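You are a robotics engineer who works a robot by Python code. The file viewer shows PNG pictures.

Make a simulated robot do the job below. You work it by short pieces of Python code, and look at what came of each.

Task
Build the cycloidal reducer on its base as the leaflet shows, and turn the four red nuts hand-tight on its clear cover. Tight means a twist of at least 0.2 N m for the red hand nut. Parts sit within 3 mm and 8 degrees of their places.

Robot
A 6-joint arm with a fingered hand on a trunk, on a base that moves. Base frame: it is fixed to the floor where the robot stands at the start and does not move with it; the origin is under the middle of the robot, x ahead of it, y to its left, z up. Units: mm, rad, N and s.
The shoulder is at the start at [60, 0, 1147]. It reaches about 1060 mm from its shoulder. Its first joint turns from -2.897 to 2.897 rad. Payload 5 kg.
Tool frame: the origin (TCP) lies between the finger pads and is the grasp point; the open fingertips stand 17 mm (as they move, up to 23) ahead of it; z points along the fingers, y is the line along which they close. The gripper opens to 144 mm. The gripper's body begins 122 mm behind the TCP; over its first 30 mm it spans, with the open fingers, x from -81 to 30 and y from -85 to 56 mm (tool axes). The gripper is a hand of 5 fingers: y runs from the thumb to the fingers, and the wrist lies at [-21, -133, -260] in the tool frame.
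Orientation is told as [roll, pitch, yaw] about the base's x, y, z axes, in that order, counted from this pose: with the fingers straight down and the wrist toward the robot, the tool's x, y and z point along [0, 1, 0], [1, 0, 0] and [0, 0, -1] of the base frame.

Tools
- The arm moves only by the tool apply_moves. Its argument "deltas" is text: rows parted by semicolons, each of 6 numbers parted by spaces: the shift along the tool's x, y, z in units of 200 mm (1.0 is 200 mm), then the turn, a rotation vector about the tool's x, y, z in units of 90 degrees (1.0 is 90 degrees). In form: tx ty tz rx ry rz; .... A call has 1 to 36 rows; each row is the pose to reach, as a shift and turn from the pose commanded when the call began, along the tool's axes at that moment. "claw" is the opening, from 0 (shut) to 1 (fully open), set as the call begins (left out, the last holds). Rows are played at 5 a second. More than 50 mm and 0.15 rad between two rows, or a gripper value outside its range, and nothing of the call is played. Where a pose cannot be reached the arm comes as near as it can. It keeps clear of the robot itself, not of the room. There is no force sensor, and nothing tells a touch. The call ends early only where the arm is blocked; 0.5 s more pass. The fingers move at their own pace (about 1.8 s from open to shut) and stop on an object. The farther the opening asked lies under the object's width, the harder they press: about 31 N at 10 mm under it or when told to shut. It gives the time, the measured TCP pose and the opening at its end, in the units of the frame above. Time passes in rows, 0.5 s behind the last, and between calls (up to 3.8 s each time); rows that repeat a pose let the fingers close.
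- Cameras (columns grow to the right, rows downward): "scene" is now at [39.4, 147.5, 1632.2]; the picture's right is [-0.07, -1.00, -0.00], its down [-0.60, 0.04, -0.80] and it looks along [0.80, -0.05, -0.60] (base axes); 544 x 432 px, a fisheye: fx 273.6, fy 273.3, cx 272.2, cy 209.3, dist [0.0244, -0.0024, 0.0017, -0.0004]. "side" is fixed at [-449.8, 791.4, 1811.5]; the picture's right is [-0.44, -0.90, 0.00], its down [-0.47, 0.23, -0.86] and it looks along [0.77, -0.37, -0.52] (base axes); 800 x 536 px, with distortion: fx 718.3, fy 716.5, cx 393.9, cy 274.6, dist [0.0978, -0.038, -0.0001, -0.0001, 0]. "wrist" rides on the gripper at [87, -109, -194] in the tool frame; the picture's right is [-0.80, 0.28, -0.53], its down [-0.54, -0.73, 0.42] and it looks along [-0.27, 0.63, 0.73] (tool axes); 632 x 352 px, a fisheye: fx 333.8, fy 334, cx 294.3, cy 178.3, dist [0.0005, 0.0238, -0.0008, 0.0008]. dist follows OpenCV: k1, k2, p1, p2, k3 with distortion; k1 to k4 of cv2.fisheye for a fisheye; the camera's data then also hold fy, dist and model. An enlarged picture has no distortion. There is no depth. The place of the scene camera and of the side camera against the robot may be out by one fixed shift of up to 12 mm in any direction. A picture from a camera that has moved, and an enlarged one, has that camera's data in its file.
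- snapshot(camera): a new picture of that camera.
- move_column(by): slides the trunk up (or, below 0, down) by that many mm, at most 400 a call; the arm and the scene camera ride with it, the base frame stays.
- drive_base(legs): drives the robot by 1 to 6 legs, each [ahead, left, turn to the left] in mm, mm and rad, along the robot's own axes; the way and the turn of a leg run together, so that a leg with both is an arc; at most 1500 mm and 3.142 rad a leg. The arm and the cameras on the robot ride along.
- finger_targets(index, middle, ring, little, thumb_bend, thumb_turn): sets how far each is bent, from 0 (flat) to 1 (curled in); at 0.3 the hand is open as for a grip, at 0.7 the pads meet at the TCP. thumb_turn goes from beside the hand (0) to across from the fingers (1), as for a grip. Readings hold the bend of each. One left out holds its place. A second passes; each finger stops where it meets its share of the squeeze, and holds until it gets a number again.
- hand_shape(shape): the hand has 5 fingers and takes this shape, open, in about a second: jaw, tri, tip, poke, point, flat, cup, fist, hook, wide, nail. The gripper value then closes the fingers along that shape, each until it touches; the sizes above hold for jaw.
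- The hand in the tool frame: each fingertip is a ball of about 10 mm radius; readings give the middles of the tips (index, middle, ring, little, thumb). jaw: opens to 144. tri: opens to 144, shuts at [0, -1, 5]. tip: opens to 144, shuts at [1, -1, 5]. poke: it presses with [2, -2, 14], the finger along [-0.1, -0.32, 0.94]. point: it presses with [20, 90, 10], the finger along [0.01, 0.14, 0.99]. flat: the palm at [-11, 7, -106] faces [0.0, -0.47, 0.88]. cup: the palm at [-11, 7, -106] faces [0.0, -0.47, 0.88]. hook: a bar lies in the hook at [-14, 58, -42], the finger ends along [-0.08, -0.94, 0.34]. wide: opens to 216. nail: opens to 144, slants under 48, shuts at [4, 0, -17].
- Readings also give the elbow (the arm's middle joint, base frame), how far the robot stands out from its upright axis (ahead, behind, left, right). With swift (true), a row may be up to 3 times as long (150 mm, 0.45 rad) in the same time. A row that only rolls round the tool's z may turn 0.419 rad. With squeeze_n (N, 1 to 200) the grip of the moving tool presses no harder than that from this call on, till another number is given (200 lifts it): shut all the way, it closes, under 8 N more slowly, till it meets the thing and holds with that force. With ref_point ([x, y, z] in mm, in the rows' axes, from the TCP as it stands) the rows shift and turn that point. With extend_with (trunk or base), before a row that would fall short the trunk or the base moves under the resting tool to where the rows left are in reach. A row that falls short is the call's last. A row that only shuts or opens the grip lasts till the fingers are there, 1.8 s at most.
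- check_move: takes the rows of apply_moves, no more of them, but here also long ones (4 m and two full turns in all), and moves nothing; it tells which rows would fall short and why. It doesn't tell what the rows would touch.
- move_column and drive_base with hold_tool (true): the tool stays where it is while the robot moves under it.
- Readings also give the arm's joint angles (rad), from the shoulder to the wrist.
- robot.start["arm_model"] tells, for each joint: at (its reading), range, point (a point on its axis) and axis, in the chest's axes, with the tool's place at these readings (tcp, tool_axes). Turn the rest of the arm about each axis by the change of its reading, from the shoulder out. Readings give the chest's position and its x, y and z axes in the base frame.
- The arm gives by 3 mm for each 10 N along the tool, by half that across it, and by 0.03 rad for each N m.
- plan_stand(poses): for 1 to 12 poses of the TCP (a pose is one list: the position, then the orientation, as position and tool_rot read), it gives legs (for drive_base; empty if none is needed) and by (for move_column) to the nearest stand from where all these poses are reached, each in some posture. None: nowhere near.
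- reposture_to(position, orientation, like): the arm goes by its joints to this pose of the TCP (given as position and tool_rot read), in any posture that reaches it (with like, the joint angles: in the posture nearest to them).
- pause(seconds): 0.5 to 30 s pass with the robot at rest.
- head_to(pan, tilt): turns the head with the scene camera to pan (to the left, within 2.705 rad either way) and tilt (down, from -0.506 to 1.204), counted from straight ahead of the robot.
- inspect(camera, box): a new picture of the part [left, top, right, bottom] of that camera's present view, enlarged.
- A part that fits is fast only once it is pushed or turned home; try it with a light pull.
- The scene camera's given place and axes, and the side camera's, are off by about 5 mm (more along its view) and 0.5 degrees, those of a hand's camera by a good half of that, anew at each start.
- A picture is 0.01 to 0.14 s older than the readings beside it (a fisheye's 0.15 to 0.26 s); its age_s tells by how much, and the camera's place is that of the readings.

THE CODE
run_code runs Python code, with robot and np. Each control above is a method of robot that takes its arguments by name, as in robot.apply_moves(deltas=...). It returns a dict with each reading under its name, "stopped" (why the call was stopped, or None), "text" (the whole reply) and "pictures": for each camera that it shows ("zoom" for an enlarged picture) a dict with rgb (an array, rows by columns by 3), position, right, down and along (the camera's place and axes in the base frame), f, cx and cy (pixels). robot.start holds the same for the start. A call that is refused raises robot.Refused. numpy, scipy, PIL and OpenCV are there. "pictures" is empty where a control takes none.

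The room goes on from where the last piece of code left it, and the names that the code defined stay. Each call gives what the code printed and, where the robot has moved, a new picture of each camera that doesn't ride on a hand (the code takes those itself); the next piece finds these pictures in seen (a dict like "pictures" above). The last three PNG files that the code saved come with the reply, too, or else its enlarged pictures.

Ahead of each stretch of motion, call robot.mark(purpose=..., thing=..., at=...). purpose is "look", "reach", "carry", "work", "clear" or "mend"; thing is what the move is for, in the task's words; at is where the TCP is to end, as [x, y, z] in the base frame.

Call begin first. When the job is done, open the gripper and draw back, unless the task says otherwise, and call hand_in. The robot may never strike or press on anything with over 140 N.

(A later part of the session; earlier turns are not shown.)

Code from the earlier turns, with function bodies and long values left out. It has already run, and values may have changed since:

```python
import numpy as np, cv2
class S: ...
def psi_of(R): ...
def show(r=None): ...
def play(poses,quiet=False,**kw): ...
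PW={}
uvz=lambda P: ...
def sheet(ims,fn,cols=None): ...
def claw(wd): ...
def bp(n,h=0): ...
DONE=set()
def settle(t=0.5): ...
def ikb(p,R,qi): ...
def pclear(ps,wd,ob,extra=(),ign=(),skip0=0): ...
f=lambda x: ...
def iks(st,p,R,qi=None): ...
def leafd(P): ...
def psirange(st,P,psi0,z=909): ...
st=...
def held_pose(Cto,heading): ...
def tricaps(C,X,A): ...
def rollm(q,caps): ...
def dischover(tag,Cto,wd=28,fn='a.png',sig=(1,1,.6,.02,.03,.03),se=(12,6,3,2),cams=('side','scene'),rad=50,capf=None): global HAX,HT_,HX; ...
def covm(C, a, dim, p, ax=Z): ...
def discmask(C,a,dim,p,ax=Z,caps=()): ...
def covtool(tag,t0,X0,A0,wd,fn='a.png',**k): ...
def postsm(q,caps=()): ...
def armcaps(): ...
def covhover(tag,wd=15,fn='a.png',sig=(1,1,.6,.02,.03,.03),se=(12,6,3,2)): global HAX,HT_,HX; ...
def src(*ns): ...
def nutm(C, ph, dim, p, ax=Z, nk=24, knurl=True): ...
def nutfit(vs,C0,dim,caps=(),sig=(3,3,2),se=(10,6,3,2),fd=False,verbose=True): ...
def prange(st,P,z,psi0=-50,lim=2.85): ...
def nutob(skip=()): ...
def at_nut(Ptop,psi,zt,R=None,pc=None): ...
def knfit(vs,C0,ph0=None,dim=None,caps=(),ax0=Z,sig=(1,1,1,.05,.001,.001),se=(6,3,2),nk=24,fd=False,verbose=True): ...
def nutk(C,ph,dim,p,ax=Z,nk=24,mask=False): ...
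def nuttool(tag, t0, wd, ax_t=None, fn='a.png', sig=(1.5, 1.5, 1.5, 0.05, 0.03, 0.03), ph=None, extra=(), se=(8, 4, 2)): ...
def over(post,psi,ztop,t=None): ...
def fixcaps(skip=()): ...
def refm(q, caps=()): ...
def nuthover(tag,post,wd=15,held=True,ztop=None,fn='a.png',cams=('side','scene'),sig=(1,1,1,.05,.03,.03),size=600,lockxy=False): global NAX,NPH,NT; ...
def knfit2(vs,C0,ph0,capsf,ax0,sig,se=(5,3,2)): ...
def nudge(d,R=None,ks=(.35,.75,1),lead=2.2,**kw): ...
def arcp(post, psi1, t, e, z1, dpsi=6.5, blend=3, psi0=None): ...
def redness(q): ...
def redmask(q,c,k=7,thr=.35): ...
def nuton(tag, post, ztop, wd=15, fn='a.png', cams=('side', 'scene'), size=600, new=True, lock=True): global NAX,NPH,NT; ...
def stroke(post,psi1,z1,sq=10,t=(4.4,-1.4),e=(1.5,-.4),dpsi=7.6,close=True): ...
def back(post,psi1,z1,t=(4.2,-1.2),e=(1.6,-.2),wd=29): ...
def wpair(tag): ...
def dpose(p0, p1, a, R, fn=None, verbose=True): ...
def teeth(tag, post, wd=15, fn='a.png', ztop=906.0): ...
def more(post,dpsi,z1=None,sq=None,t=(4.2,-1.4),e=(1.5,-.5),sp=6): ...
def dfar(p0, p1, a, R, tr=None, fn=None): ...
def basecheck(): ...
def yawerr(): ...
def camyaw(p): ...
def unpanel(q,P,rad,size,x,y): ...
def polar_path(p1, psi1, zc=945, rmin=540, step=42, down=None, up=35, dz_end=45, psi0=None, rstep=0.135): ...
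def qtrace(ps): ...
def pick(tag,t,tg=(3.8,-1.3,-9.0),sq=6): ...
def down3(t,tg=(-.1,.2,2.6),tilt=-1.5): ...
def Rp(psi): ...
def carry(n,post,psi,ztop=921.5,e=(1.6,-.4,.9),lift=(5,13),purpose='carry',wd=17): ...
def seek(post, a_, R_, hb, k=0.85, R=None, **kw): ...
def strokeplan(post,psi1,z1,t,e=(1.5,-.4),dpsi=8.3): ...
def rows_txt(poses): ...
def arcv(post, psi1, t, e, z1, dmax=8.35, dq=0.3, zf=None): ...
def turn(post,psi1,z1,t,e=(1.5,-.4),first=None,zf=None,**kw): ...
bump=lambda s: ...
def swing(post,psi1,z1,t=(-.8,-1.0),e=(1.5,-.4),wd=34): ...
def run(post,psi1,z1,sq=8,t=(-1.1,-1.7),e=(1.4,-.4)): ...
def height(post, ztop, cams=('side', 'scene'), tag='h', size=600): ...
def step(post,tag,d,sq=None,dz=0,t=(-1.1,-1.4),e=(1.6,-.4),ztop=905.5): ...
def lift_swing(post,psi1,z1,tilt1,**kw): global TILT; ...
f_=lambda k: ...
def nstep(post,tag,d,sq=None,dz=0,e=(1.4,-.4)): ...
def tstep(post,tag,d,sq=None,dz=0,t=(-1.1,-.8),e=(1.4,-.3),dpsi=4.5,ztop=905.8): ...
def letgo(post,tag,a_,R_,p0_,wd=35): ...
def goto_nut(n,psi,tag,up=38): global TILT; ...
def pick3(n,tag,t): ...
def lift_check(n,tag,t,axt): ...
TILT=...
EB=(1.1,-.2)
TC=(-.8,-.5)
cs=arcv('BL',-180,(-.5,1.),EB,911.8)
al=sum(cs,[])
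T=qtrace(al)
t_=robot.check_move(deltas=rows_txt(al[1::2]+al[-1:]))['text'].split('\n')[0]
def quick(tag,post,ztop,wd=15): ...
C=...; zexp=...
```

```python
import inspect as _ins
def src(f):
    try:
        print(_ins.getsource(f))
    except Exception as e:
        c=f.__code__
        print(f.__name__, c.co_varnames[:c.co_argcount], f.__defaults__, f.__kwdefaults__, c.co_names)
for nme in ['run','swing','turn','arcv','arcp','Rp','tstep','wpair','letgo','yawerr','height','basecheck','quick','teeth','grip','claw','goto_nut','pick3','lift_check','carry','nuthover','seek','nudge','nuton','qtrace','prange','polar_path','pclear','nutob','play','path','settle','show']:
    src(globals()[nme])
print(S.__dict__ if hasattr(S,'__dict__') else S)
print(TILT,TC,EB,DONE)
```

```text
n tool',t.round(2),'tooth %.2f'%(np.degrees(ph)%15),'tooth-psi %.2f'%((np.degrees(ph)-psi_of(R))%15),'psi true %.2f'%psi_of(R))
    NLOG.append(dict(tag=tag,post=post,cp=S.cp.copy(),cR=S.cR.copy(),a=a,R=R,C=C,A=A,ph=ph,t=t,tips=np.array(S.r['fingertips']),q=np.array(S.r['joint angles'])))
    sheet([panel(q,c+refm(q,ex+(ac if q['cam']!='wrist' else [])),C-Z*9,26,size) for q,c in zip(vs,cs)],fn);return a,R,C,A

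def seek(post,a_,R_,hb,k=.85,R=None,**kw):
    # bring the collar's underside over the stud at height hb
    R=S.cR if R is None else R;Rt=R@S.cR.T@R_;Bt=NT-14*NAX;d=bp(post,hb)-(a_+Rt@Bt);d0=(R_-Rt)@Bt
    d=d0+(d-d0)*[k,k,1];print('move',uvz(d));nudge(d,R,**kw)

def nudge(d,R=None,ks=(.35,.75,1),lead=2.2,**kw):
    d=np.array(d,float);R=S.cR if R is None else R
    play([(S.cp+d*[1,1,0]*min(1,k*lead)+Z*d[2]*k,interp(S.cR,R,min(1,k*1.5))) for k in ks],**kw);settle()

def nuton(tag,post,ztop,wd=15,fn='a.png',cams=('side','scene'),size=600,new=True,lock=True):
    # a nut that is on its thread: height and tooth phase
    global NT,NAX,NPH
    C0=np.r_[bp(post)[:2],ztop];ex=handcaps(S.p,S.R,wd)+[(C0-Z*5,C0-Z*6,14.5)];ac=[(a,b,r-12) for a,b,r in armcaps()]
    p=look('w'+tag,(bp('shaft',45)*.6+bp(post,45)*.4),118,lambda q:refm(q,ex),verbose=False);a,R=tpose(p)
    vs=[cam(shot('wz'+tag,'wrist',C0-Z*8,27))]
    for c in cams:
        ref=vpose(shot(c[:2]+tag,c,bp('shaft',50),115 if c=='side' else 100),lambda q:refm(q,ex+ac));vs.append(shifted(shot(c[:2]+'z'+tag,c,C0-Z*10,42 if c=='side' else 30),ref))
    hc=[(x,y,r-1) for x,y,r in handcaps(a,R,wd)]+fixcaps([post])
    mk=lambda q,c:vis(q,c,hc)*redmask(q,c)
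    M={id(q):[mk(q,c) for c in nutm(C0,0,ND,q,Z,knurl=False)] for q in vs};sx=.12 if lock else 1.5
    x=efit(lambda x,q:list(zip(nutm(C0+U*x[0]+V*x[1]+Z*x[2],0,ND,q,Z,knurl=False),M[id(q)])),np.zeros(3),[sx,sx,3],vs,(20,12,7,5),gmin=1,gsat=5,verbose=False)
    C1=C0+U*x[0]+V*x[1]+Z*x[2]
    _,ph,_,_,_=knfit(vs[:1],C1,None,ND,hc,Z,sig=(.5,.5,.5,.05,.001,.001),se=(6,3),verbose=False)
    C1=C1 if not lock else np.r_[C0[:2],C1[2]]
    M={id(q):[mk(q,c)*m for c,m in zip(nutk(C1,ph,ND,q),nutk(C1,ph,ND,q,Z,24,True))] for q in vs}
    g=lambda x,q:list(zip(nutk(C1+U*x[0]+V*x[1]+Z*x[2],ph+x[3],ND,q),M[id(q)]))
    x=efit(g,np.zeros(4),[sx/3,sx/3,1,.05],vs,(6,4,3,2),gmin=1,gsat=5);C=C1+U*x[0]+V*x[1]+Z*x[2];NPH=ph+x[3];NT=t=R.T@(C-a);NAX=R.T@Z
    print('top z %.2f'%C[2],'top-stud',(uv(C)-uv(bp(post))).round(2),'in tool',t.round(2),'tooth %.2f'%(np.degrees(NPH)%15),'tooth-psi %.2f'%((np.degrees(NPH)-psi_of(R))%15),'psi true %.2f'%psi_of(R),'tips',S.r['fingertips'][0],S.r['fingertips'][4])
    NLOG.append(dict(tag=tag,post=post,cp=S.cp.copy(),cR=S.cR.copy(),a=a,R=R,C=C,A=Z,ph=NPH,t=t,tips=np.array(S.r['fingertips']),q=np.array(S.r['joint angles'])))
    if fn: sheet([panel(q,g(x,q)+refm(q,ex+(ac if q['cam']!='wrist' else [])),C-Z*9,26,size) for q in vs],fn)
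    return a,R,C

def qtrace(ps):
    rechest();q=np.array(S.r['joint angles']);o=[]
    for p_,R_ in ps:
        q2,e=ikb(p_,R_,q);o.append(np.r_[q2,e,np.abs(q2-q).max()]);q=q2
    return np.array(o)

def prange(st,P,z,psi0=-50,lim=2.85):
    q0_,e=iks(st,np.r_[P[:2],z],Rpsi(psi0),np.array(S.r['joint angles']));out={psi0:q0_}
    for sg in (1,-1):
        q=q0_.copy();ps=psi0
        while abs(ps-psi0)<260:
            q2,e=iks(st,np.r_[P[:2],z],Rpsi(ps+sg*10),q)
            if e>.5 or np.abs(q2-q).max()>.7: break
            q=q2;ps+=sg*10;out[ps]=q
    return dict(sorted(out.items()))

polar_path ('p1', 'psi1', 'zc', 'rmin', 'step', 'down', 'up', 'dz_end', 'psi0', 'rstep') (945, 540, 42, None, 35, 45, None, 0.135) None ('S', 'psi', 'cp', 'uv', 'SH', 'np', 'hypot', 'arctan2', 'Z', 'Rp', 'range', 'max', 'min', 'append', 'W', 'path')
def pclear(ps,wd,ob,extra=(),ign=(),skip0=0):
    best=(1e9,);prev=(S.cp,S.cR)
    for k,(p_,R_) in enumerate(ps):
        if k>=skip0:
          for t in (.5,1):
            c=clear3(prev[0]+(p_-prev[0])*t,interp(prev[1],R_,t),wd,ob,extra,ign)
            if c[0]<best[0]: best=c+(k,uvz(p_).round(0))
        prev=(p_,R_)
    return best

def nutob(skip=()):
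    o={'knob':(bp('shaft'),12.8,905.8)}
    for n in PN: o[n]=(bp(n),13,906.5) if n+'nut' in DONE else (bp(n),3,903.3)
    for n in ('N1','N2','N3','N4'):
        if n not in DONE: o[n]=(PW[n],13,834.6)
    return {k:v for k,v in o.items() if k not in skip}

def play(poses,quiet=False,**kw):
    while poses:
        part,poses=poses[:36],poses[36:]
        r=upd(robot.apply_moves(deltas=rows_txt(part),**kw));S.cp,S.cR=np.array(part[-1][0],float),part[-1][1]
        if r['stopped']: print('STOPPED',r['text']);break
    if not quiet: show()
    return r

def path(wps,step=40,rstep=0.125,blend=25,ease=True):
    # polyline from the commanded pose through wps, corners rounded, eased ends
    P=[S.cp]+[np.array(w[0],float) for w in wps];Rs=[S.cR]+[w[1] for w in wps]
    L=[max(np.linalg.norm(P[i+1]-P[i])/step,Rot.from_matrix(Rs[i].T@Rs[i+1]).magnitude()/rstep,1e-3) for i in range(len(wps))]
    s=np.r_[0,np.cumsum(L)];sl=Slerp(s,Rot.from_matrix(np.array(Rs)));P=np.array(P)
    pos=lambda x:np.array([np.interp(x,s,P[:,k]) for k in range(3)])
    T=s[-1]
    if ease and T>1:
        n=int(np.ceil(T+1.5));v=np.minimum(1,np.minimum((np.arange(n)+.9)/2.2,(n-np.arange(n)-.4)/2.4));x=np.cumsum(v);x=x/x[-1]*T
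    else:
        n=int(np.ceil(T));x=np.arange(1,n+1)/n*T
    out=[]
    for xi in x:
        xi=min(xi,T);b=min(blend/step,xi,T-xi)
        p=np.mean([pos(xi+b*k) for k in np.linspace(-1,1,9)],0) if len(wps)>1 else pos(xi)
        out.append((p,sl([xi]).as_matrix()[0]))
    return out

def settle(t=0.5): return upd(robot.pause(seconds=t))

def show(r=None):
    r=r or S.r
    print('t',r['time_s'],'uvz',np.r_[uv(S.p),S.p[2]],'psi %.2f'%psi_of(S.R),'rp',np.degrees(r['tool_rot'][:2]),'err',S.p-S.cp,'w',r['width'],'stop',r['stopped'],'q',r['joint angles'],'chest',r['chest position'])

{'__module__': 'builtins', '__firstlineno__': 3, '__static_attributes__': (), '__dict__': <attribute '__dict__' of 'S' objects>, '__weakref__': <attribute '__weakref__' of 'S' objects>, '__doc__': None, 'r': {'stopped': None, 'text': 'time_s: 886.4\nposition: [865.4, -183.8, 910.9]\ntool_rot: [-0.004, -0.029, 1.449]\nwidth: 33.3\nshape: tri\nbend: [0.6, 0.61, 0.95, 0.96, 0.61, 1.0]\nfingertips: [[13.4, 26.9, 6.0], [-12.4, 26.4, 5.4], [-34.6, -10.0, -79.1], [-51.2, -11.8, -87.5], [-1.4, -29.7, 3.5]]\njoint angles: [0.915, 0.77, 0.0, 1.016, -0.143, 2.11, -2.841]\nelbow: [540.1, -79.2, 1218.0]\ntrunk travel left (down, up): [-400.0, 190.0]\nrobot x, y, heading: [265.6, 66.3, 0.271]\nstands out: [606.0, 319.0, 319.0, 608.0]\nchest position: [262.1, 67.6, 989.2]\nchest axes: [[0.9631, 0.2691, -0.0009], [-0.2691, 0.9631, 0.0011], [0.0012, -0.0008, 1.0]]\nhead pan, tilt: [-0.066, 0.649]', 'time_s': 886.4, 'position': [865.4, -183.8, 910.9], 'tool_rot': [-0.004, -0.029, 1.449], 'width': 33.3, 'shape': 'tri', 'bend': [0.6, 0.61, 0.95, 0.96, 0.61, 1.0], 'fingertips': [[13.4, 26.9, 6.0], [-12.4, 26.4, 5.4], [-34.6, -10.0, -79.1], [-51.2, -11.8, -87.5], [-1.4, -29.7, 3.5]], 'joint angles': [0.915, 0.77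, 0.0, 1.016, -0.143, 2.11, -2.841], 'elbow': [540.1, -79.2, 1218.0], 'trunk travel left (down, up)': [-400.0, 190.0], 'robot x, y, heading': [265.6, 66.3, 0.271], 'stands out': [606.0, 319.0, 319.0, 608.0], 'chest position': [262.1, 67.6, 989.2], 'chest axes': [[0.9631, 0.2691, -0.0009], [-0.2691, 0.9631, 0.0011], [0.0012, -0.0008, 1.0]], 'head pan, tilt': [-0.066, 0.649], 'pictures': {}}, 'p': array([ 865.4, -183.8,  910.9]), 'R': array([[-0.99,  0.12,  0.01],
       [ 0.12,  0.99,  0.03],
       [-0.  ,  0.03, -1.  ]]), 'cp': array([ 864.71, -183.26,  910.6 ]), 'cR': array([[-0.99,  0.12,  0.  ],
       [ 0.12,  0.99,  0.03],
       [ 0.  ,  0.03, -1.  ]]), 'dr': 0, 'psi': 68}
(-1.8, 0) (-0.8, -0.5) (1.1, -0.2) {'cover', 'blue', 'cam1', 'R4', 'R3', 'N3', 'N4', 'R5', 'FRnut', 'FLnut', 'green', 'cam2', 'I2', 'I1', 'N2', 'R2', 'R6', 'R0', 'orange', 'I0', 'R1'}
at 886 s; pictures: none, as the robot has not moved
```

```python
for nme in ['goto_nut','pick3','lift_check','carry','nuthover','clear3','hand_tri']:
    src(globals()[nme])
print(PW['N1'],uvz(PW['N1']))
```

```text
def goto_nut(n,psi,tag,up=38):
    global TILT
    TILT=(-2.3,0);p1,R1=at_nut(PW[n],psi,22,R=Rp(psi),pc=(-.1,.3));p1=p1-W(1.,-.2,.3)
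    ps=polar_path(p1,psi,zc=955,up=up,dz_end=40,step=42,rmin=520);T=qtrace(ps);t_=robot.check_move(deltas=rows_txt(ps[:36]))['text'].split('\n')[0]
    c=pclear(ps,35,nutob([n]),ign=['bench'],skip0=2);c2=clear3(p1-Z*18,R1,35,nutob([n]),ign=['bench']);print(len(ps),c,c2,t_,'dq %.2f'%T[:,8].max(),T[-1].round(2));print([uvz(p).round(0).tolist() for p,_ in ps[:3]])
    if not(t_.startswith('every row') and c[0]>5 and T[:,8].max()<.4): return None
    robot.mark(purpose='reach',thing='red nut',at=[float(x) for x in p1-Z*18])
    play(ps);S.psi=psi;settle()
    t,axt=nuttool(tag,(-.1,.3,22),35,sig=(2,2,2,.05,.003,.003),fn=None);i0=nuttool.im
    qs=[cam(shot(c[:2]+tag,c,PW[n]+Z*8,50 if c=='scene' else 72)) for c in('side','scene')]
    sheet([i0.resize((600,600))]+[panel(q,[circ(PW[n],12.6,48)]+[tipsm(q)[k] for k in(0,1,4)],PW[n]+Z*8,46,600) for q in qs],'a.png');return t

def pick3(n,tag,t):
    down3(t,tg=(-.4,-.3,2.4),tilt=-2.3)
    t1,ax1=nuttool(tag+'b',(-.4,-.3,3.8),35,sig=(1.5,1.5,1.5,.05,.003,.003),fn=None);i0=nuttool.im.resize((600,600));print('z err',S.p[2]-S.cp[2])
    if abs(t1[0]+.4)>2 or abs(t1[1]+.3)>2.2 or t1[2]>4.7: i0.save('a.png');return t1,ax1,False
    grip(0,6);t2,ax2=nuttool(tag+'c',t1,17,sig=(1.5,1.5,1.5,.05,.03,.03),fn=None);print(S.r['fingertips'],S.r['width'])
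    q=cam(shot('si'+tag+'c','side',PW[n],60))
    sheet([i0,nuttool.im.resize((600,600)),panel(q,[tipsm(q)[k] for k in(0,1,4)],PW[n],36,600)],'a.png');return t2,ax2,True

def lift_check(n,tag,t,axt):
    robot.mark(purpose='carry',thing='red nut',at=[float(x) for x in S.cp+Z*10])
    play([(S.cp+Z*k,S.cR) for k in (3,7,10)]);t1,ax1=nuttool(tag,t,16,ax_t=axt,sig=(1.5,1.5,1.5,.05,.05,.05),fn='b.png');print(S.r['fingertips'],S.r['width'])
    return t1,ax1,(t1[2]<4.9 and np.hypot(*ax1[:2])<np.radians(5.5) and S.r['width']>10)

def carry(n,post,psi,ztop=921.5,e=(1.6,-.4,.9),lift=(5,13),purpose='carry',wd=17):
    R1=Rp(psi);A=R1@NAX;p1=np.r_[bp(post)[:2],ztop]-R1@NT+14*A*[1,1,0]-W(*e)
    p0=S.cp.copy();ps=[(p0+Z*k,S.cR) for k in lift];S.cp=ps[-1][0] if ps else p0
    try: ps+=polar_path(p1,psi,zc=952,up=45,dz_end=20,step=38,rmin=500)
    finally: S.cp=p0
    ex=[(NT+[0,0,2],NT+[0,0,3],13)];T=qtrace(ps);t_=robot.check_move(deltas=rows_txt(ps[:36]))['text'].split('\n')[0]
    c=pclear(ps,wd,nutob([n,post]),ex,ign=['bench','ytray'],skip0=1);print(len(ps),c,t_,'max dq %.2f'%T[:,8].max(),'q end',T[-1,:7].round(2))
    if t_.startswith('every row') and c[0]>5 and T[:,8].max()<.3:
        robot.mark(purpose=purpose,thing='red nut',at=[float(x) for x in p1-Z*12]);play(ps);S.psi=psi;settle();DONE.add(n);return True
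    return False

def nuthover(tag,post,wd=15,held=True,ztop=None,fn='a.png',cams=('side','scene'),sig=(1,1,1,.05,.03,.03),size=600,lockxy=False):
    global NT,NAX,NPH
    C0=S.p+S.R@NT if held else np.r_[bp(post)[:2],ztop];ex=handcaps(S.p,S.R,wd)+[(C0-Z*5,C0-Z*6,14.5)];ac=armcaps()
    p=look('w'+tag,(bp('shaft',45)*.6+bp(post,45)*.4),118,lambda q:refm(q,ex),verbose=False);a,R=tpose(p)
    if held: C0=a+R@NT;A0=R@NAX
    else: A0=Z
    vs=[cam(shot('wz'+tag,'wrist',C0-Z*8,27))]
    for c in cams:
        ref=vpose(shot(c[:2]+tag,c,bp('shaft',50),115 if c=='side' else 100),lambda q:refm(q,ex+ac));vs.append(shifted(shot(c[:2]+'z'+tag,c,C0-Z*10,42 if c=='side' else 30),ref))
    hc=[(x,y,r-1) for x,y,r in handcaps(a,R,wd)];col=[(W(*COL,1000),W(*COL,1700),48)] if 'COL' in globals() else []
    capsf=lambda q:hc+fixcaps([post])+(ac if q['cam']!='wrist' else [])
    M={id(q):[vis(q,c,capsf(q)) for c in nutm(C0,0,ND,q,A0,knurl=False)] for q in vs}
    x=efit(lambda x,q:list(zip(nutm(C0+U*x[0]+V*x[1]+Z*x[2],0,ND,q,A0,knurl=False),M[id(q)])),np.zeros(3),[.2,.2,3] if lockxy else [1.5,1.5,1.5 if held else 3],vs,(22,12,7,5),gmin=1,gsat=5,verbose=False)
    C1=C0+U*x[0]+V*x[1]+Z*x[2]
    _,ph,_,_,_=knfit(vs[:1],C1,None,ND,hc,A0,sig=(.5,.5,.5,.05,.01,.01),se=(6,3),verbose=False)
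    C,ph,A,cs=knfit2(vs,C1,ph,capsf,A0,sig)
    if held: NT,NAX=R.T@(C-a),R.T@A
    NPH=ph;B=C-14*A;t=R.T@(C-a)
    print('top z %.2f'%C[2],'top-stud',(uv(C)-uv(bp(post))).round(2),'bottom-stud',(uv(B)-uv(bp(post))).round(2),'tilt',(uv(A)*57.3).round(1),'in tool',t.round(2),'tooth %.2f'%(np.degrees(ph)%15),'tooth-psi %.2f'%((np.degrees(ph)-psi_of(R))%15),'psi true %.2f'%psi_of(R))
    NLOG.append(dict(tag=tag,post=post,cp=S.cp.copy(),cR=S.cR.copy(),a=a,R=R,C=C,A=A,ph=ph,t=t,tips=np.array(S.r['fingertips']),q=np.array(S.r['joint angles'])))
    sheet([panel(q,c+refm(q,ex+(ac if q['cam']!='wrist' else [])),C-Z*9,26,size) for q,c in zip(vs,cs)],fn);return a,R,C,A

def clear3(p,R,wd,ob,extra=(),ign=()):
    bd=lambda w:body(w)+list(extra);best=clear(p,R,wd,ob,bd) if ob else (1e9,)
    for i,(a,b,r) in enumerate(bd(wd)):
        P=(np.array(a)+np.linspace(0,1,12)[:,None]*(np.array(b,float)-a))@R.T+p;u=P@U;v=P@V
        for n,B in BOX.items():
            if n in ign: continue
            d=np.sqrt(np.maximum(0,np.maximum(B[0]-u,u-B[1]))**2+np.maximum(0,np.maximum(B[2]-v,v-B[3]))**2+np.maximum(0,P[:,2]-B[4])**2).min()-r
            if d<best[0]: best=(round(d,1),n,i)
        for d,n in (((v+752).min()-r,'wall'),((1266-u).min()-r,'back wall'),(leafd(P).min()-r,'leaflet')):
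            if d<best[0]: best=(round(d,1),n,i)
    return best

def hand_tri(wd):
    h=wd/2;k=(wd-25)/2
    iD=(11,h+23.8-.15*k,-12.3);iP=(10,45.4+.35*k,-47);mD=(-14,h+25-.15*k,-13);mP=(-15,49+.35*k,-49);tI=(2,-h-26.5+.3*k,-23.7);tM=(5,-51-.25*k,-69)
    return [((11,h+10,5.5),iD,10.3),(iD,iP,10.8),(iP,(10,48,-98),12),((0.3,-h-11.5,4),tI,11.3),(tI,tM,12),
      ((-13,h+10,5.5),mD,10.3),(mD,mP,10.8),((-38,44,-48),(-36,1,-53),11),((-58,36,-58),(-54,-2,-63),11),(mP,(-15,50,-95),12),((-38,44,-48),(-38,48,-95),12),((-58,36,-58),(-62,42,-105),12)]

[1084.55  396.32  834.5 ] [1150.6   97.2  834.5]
at 886 s; pictures: none, as the robot has not moved
```

```python
run('BL',-180,910.3,12,TC,EB)
a_,R_,ph=teeth('bl6','BL',wd=15,ztop=905.8,fn=None)
ims=height('BL',905.8)
print('yaw',yawerr())
sheet([teeth.im]+ims,'a.png')
```

```text
t 895.2 uvz [ 785.39 -407.87  910.7 ] psi -180.08 rp [ 0.4  -1.66] err [-0.17 -2.25  0.4 ] w 13.1 stop None q [0.574, 0.866, 0.0, 0.852, -1.47, 2.63, 1.435] chest [262.5, 67.7, 989.2]
bl6 psi -180.0 tooth 6.77 tooth-psi 6.83 in tool [-1.4 -0.6  5.2] true-cmd [ 1.2 -0.6  0.6] yaw err -0.9 w 13.1 [11.5, 14.3, 5.4] [0.2, -21.4, 4.7] 0.67 [0.65, 1.0]
BL side top z 905.69 side off 0.49 tooth 6.5
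scene hidden
yaw -1.2692827610584358
at 896 s; pictures: scene, side, a.png
```

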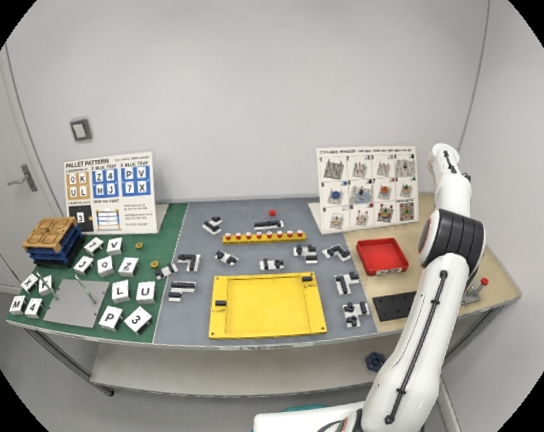

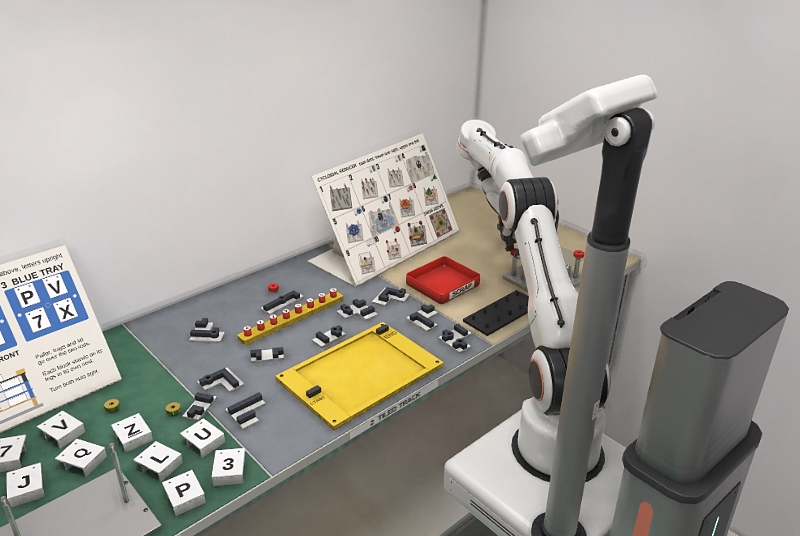

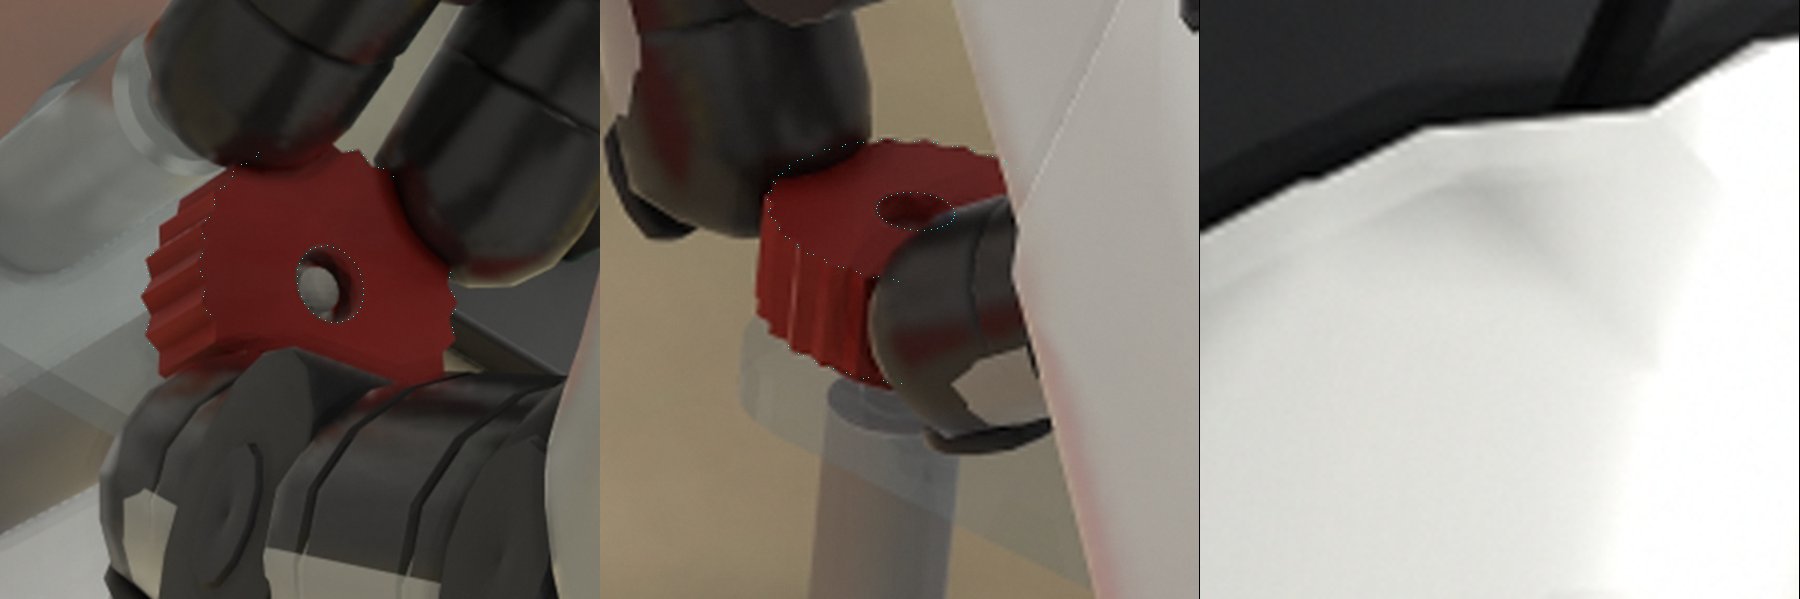

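```python
TILT=(-7,0)
cs=arcv('BL',-66,(-1.1,-.8),EB,907.5,zf=bump)
print([len(c) for c in cs],[bump(x) for x in (0,.1,.3,.5,.8,.95,1)])
T=qtrace(cs[0]);print(T.round(2))
for p,R in cs[0]:
    tp=np.array(S.r['fingertips']);tp=np.array([[13.4,26.9,6],[-12.4,26.4,5.4],[-1.4,-29.7,3.5]])
    w=tp@R.T+p
    print(uvz(p).round(1),round(psi_of(R),1),[(uvz(x)-uvz(bp('BL'))*[1,1,0]).round(0).tolist() for x in w])
print(robot.check_move(deltas=rows_txt(cs[0]))['text'][:300])
print(pclear(cs[0],34,nutob(['BL']),ign=['bench','cover']))
# forward reach with tilt
st=(S.cp.copy(),S.cR.copy(),S.psi)
S.cp,S.cR,S.psi=cs[0][-1][0],cs[0][-1][1],-66
f=arcp('BL',-200,(-1.1,-.8),EB,907.5,dpsi=6)
S.cp,S.cR,S.psi=st
T=qtrace(cs[0]+f)[len(cs[0]):]
for (p,R),q in zip(f,T): print(round(psi_of(R)),q.round(2))
```

```text
Traceback (most recent call last):
  File "code282", line 2, in <module>
    cs=arcv('BL',-66,(-1.1,-.8),EB,907.5,zf=bump)
  File "code247", line 23, in arcv
    assert T[:,7].max()<.5
           ^^^^^^^^^^^^^^^
AssertionError
at 896 s; pictures: none, as the robot has not moved
```

```python
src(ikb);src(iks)
for tl in (-1.8,-4,-5.5,-7):
    TILT=(tl,0)
    fine=arcp('BL',-50,(-1.1,-.8),EB,907.5,dpsi=6.,blend=4);T=qtrace(fine)
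    print('tilt',tl)
    for (p,R),q in list(zip(fine,T))[::2]: print('  ',round(psi_of(R)),q.round(2))
TILT=(-1.8,0)
print([(j['range']) for j in robot.start['arm_model']['joints']] if 'joints' in robot.start['arm_model'] else robot.start['arm_model'])
```

```text
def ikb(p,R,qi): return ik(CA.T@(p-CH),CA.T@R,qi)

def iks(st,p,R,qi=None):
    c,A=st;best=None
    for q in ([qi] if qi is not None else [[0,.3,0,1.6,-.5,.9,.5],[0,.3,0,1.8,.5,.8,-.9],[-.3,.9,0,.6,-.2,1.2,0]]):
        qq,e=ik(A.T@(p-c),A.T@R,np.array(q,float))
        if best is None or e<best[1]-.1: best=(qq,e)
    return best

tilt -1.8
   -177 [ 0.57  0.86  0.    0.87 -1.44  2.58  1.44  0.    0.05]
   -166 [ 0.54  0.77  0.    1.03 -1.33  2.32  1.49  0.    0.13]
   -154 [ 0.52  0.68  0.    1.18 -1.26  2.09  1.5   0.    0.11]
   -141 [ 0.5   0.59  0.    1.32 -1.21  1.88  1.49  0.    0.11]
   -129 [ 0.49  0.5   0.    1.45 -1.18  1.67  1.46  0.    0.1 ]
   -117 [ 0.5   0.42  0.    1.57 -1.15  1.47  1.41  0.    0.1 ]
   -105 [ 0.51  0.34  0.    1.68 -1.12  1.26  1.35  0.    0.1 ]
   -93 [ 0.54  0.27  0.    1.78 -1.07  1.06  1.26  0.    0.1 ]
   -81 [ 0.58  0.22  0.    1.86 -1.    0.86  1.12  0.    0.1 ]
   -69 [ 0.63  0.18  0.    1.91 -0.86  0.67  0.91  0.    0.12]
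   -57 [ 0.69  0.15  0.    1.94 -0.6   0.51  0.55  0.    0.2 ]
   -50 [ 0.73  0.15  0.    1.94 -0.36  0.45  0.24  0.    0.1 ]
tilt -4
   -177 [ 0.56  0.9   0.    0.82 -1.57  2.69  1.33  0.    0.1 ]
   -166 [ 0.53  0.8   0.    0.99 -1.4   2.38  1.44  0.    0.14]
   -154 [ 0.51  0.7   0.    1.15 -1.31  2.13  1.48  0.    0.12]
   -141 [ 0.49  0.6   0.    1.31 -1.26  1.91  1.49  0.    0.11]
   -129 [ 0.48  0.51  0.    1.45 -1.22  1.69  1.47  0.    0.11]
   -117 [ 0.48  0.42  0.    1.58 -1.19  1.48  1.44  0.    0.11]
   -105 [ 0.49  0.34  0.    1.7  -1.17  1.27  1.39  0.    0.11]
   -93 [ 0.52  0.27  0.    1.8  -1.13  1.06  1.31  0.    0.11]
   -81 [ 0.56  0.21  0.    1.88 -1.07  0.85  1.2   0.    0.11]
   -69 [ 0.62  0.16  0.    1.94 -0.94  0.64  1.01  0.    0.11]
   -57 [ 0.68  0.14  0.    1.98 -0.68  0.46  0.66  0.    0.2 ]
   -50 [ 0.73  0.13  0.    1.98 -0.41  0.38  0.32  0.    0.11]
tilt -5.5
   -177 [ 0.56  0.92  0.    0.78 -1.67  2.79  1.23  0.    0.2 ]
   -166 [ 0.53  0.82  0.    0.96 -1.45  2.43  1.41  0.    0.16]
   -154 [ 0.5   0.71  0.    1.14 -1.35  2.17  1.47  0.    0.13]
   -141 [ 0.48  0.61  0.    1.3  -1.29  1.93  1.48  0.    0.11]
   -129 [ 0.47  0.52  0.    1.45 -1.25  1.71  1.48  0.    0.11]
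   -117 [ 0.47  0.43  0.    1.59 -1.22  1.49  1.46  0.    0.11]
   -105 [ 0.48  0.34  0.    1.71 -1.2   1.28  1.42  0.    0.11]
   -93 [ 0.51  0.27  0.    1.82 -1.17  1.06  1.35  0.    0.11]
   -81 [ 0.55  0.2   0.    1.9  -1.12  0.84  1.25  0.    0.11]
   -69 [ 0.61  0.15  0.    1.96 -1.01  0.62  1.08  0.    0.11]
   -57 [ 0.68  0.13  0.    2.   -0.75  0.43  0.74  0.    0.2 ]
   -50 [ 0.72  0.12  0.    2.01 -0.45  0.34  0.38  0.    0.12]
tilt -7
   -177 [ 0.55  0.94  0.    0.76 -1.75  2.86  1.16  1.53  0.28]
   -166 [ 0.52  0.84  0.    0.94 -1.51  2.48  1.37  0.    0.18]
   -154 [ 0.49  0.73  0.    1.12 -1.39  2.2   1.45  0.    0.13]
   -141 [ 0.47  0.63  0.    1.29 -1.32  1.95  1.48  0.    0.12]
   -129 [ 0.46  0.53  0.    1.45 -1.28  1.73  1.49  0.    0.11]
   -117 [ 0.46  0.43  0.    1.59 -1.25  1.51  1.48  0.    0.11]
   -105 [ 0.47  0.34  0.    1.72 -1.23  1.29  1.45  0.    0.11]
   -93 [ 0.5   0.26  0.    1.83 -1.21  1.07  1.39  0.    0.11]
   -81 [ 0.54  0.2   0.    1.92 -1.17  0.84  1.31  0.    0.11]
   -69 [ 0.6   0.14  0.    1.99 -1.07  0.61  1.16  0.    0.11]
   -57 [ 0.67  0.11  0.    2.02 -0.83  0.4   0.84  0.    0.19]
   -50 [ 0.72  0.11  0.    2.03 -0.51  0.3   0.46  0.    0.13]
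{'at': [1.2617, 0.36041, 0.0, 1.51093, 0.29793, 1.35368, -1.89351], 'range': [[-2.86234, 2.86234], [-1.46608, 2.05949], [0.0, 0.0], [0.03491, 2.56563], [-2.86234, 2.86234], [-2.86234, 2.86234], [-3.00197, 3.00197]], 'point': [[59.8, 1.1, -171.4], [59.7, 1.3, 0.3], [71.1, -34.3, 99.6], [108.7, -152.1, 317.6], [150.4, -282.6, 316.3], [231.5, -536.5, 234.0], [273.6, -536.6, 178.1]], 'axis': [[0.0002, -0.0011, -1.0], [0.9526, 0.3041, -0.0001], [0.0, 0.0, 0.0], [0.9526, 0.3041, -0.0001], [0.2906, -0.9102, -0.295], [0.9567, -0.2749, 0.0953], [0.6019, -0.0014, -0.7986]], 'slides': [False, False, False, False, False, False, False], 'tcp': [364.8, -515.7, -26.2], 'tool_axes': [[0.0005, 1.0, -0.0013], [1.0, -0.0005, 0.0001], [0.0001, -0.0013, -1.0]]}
at 896 s; pictures: none, as the robot has not moved
```

```python
def pose_at(post,psi,tilt,z,t,e):
    global TILT
    o=TILT;TILT=(tilt,0)
    try: p,R=arcp(post,psi,t,e,z,dpsi=6.,blend=1,psi0=psi+30)[-1]
    finally: TILT=o
    return p,R
def deepswing(post,psi1,tilt1,z1,t0,t1,e,up=1.2,dmax=8.0,go=False,k0=.25):
    L=abs(psi1-S.psi)/dmax;m=int(np.ceil(L+1.1));v=np.minimum(1,np.minimum((np.arange(m)+1.)/2.,(m-np.arange(m)-.2)/2.));x=np.cumsum(v)/v.sum();ps=[]
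    for k in x:
        s=np.clip((k-k0)/(1-k0),0,1);s=s*s*(3-2*s)
        z=S.cp[2]+(z1-S.cp[2])*s+up*np.sin(np.pi*min(1,k))**.6*(k<.999)
        ps.append(pose_at(post,S.psi+(psi1-S.psi)*k,TILT[0]+(tilt1-TILT[0])*s,z,np.array(t0)+(np.array(t1)-t0)*s,e))
    return ps
def nails(p,R,post,wd=34):
    h=(wd-34)/2;tp=np.array([[13.4,26.9+h+2,18.2],[-12.4,26.4+h+2,17.6],[-1.4,-29.7-h-2,16.5]]);w=tp@R.T+p
    return [(uvz(x)-uvz(bp(post))*[1,1,0]).round(1).tolist() for x in w]
ps=deepswing('BL',-66,-7,907.5,TC,(-1.1,-.8),EB)
T=qtrace(ps)
print(uvz(S.cp))
for (p,R),q in zip(ps,T): print(uvz(p).round(1),round(psi_of(R),1),nails(p,R,'BL'),q[7:].round(2))
t_=robot.check_move(deltas=rows_txt(ps))['text'].split('\n')[0];print(t_)
print(pclear(ps,34,nutob(['BL']),ign=['bench','cover']))
```

```text
[ 786.15 -405.74  910.3 ]
[ 786.2 -405.8  910.6] -176.1 [[-30.0, -16.0, 893.3], [-31.3, 9.8, 893.9], [29.5, 2.9, 893.1]] [0.   0.08]
[ 786.3 -405.8  910.9] -168.4 [[-27.6, -19.7, 893.6], [-32.3, 5.7, 894.2], [28.8, 6.9, 893.4]] [0.   0.17]
[ 786.4 -405.9  911.1] -160.7 [[-24.7, -23.1, 893.8], [-32.7, 1.4, 894.4], [27.7, 10.9, 893.6]] [0.   0.15]
[ 786.6 -405.9  911.2] -153.0 [[-21.4, -26.0, 894.0], [-32.6, -2.8, 894.5], [26.0, 14.6, 893.8]] [0.   0.14]
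[ 786.7 -405.9  911.3] -145.3 [[-17.7, -28.5, 894.1], [-31.9, -7.0, 894.7], [23.8, 18.1, 893.8]] [0.   0.14]
[ 786.8 -405.9  911.2] -137.6 [[-13.7, -30.6, 894.1], [-30.7, -11.2, 894.7], [21.1, 21.2, 893.6]] [0.   0.13]
[ 786.9 -405.9  911. ] -129.9 [[-9.6, -32.1, 894.2], [-29.0, -15.2, 894.8], [18.0, 23.8, 893.1]] [0.   0.13]
[ 787.1 -405.9  910.7] -122.2 [[-5.3, -33.2, 894.2], [-26.8, -19.0, 894.8], [14.5, 26.0, 892.5]] [0.   0.13]
[ 787.2 -405.9  910.4] -114.5 [[-0.8, -33.7, 894.2], [-24.1, -22.5, 894.7], [10.9, 27.6, 891.8]] [0.   0.13]
[ 787.4 -405.9  909.9] -106.8 [[3.7, -33.6, 894.1], [-20.8, -25.6, 894.7], [7.1, 28.7, 891.0]] [0.   0.13]
[ 787.5 -405.8  909.5] -99.1 [[8.2, -32.8, 894.0], [-17.2, -28.2, 894.6], [3.2, 29.2, 890.1]] [0.   0.14]
[ 787.7 -405.7  909. ] -91.4 [[12.6, -31.5, 893.9], [-13.2, -30.3, 894.4], [-0.7, 29.3, 889.3]] [0.   0.14]
[ 787.8 -405.6  908.6] -83.7 [[16.7, -29.5, 893.7], [-9.0, -31.8, 894.3], [-4.6, 28.9, 888.6]] [0.   0.14]
[ 787.9 -405.4  908.2] -76.0 [[20.6, -27.0, 893.5], [-4.6, -32.7, 894.0], [-8.3, 28.0, 888.0]] [0.   0.15]
[ 788.  -405.3  907.8] -69.1 [[23.8, -24.2, 893.2], [-0.5, -32.9, 893.8], [-11.6, 26.9, 887.6]] [0.   0.13]
[ 788.  -405.2  907.5] -66.0 [[25.0, -22.9, 893.0], [1.2, -32.8, 893.5], [-13.0, 26.3, 887.3]] [0.   0.06]
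every row is in reach
(np.float64(19.7), 'knob', 6, 8, array([ 787., -406.,  910.]))
at 896 s; pictures: scene, side
```

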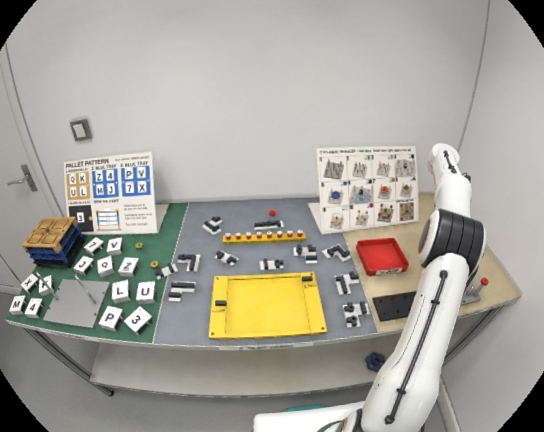

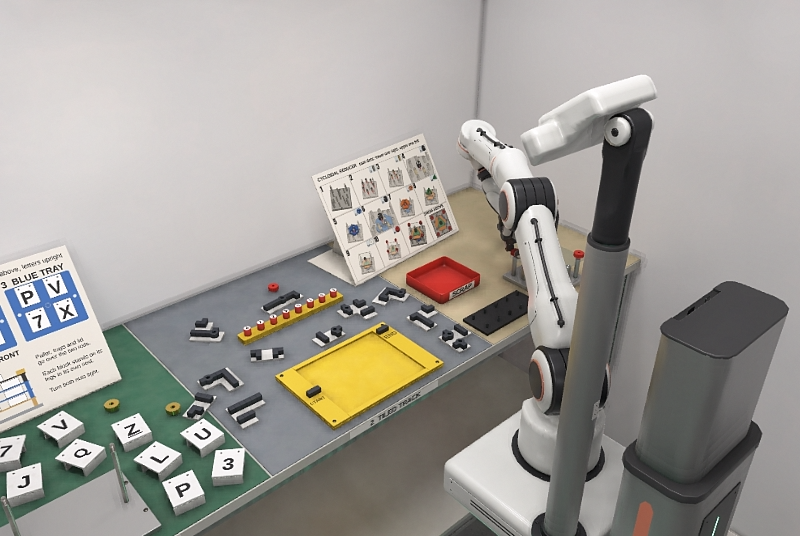

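```python
robot.mark(purpose='work',thing='red nut',at=[float(x) for x in ps[-1][0]])
play([(S.cp,S.cR)]+ps,claw=claw(34),squeeze_n=200);S.psi=-66;TILT=(-7,0);settle()
a_,R_,ph=teeth('bl6b','BL',wd=34,ztop=905.8,fn=None)
print(uvz(a_),nails(a_,R_,'BL'))
ims=height('BL',905.8)
sheet([teeth.im]+ims,'a.png')
```

```text
t 901.1 uvz [ 788.22 -404.7   907.5 ] psi -66.07 rp [ 0.11 -7.05] err [0.1  0.57 0.  ] w 31.7 stop None q [0.62, 0.129, 0.0, 2.005, -1.03, 0.548, 1.098] chest [261.7, 68.2, 989.2]
bl6b psi -66.0 tooth 6.55 tooth-psi 12.56 in tool [-1.6  0.2  2.9] true-cmd [0.9 0.7 0.6] yaw err 0.2 w 31.7 [11.4, 27.3, 6.4] [0.4, -28.5, 4.8] 0.6 [0.61, 1.0]
[ 788.88 -404.54  908.11] [[26.0, -22.2, 893.7], [2.2, -32.2, 894.2], [-12.0, 26.9, 887.7]]
BL side top z 905.84 side off -0.11 tooth 6.3
BL scene top z 906.17 side off -0.17 tooth 6.4
at 902 s; pictures: scene, side, a.png
```

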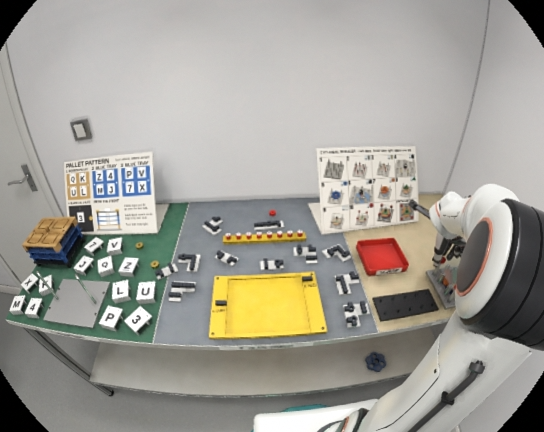

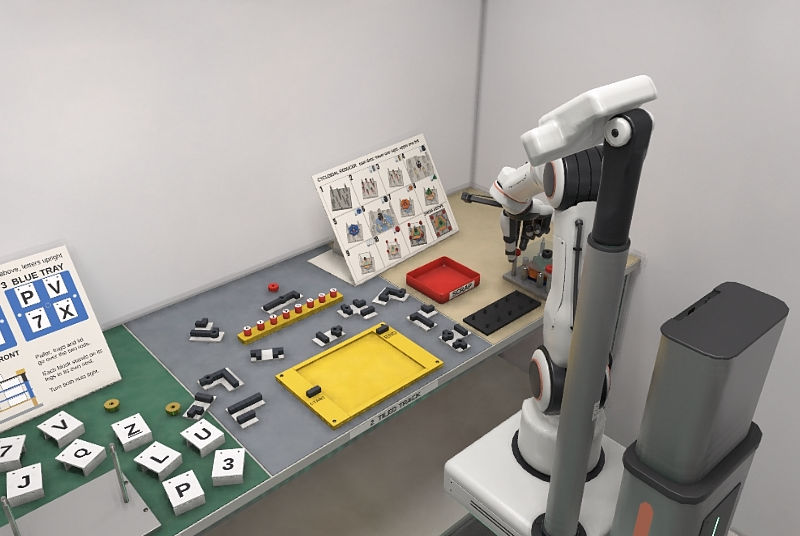

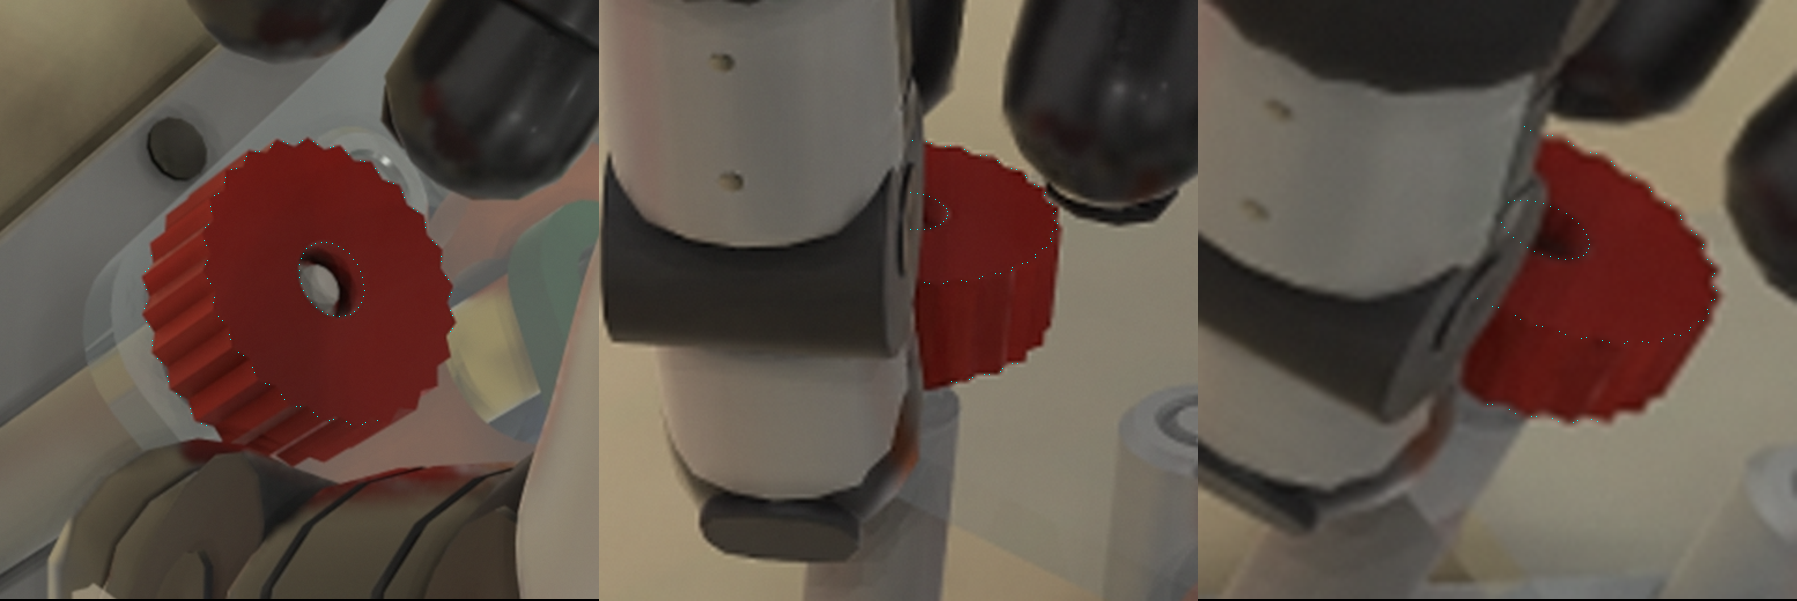

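```python
a_,R_,ph=tstep('BL','bl7',52,sq=26,t=(-1.1,-.8),e=EB,dpsi=6)
teeth.im.save('a.png');show()
```

```text
bl7 psi -118.0 tooth 2.23 tooth-psi 0.01 in tool [-1.1  0.5  2.4] true-cmd [1.8 1.2 0.3] yaw err 4.4 w 14.3 [13.3, 14.1, 5.5] [-0.1, -19.6, 2.8] 0.68 [0.64, 1.0]
   read yaw lag at once 6.3, later 6.0 z err 1.4 [-0.7, -19.4, 4.1] [-11.8, 16.5, 5.4] balls [904.1 904.4 902.7]
t 905.2 uvz [ 786.99 -405.81  908.9 ] psi -117.69 rp [ 0.29 -6.76] err [-0.34  0.27  1.4 ] w 14.3 stop None q [0.456, 0.429, 0.0, 1.595, -1.25, 1.506, 1.484] chest [263.0, 66.9, 990.6]
at 905 s; pictures: scene, side, a.png
```

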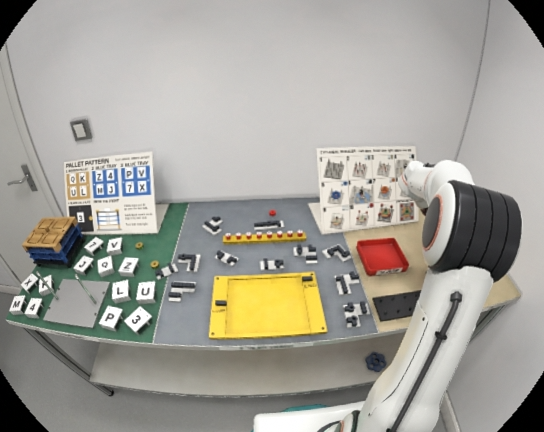

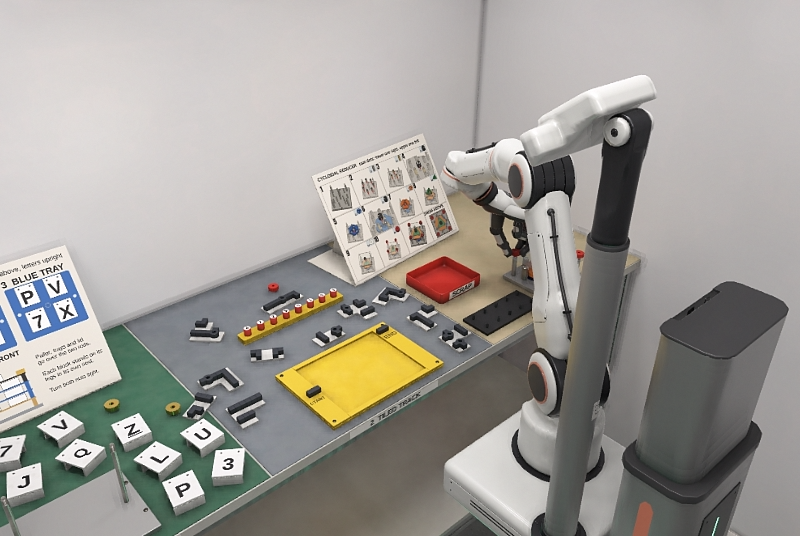

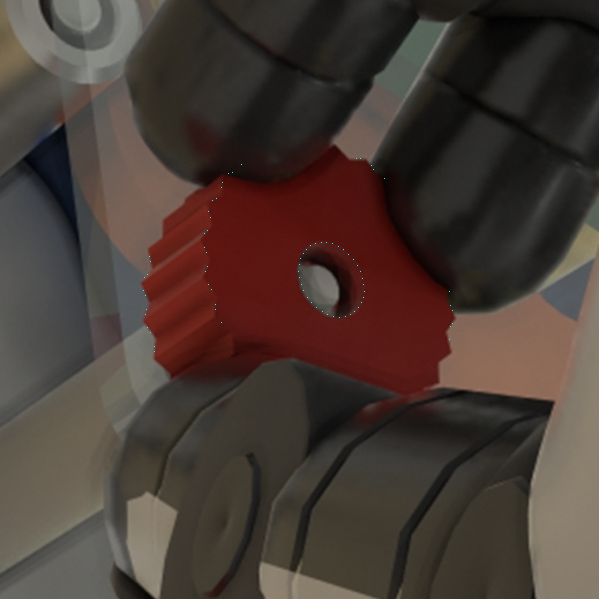

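```python
a_,R_,ph=tstep('BL','bl8',37,sq=34,t=(-1.1,-.6),e=(1.4,.1),dpsi=5)
teeth.im.save('a.png');show()
```

```text
bl8 psi -155.0 tooth 3.37 tooth-psi 7.96 in tool [-1.6  0.6  2.6] true-cmd [2.9 0.4 0.6] yaw err 7.3 w 12.6 [13.4, 12.4, 4.7] [-2.1, -19.7, 3.2] 0.69 [0.64, 1.0]
   read yaw lag at once 4.3, later 6.3 z err 0.5 [-3.2, -19.6, 2.9] [-13.3, 16.7, 5.9] balls [905.  904.3 902.6]
t 908.0 uvz [ 789.   -405.64  908.  ] psi -154.65 rp [ 0.06 -6.82] err [2.41 1.54 0.5 ] w 12.6 stop None q [0.492, 0.735, 0.0, 1.114, -1.386, 2.211, 1.454] chest [263.2, 66.7, 990.6]
at 908 s; pictures: scene, side, a.png
```

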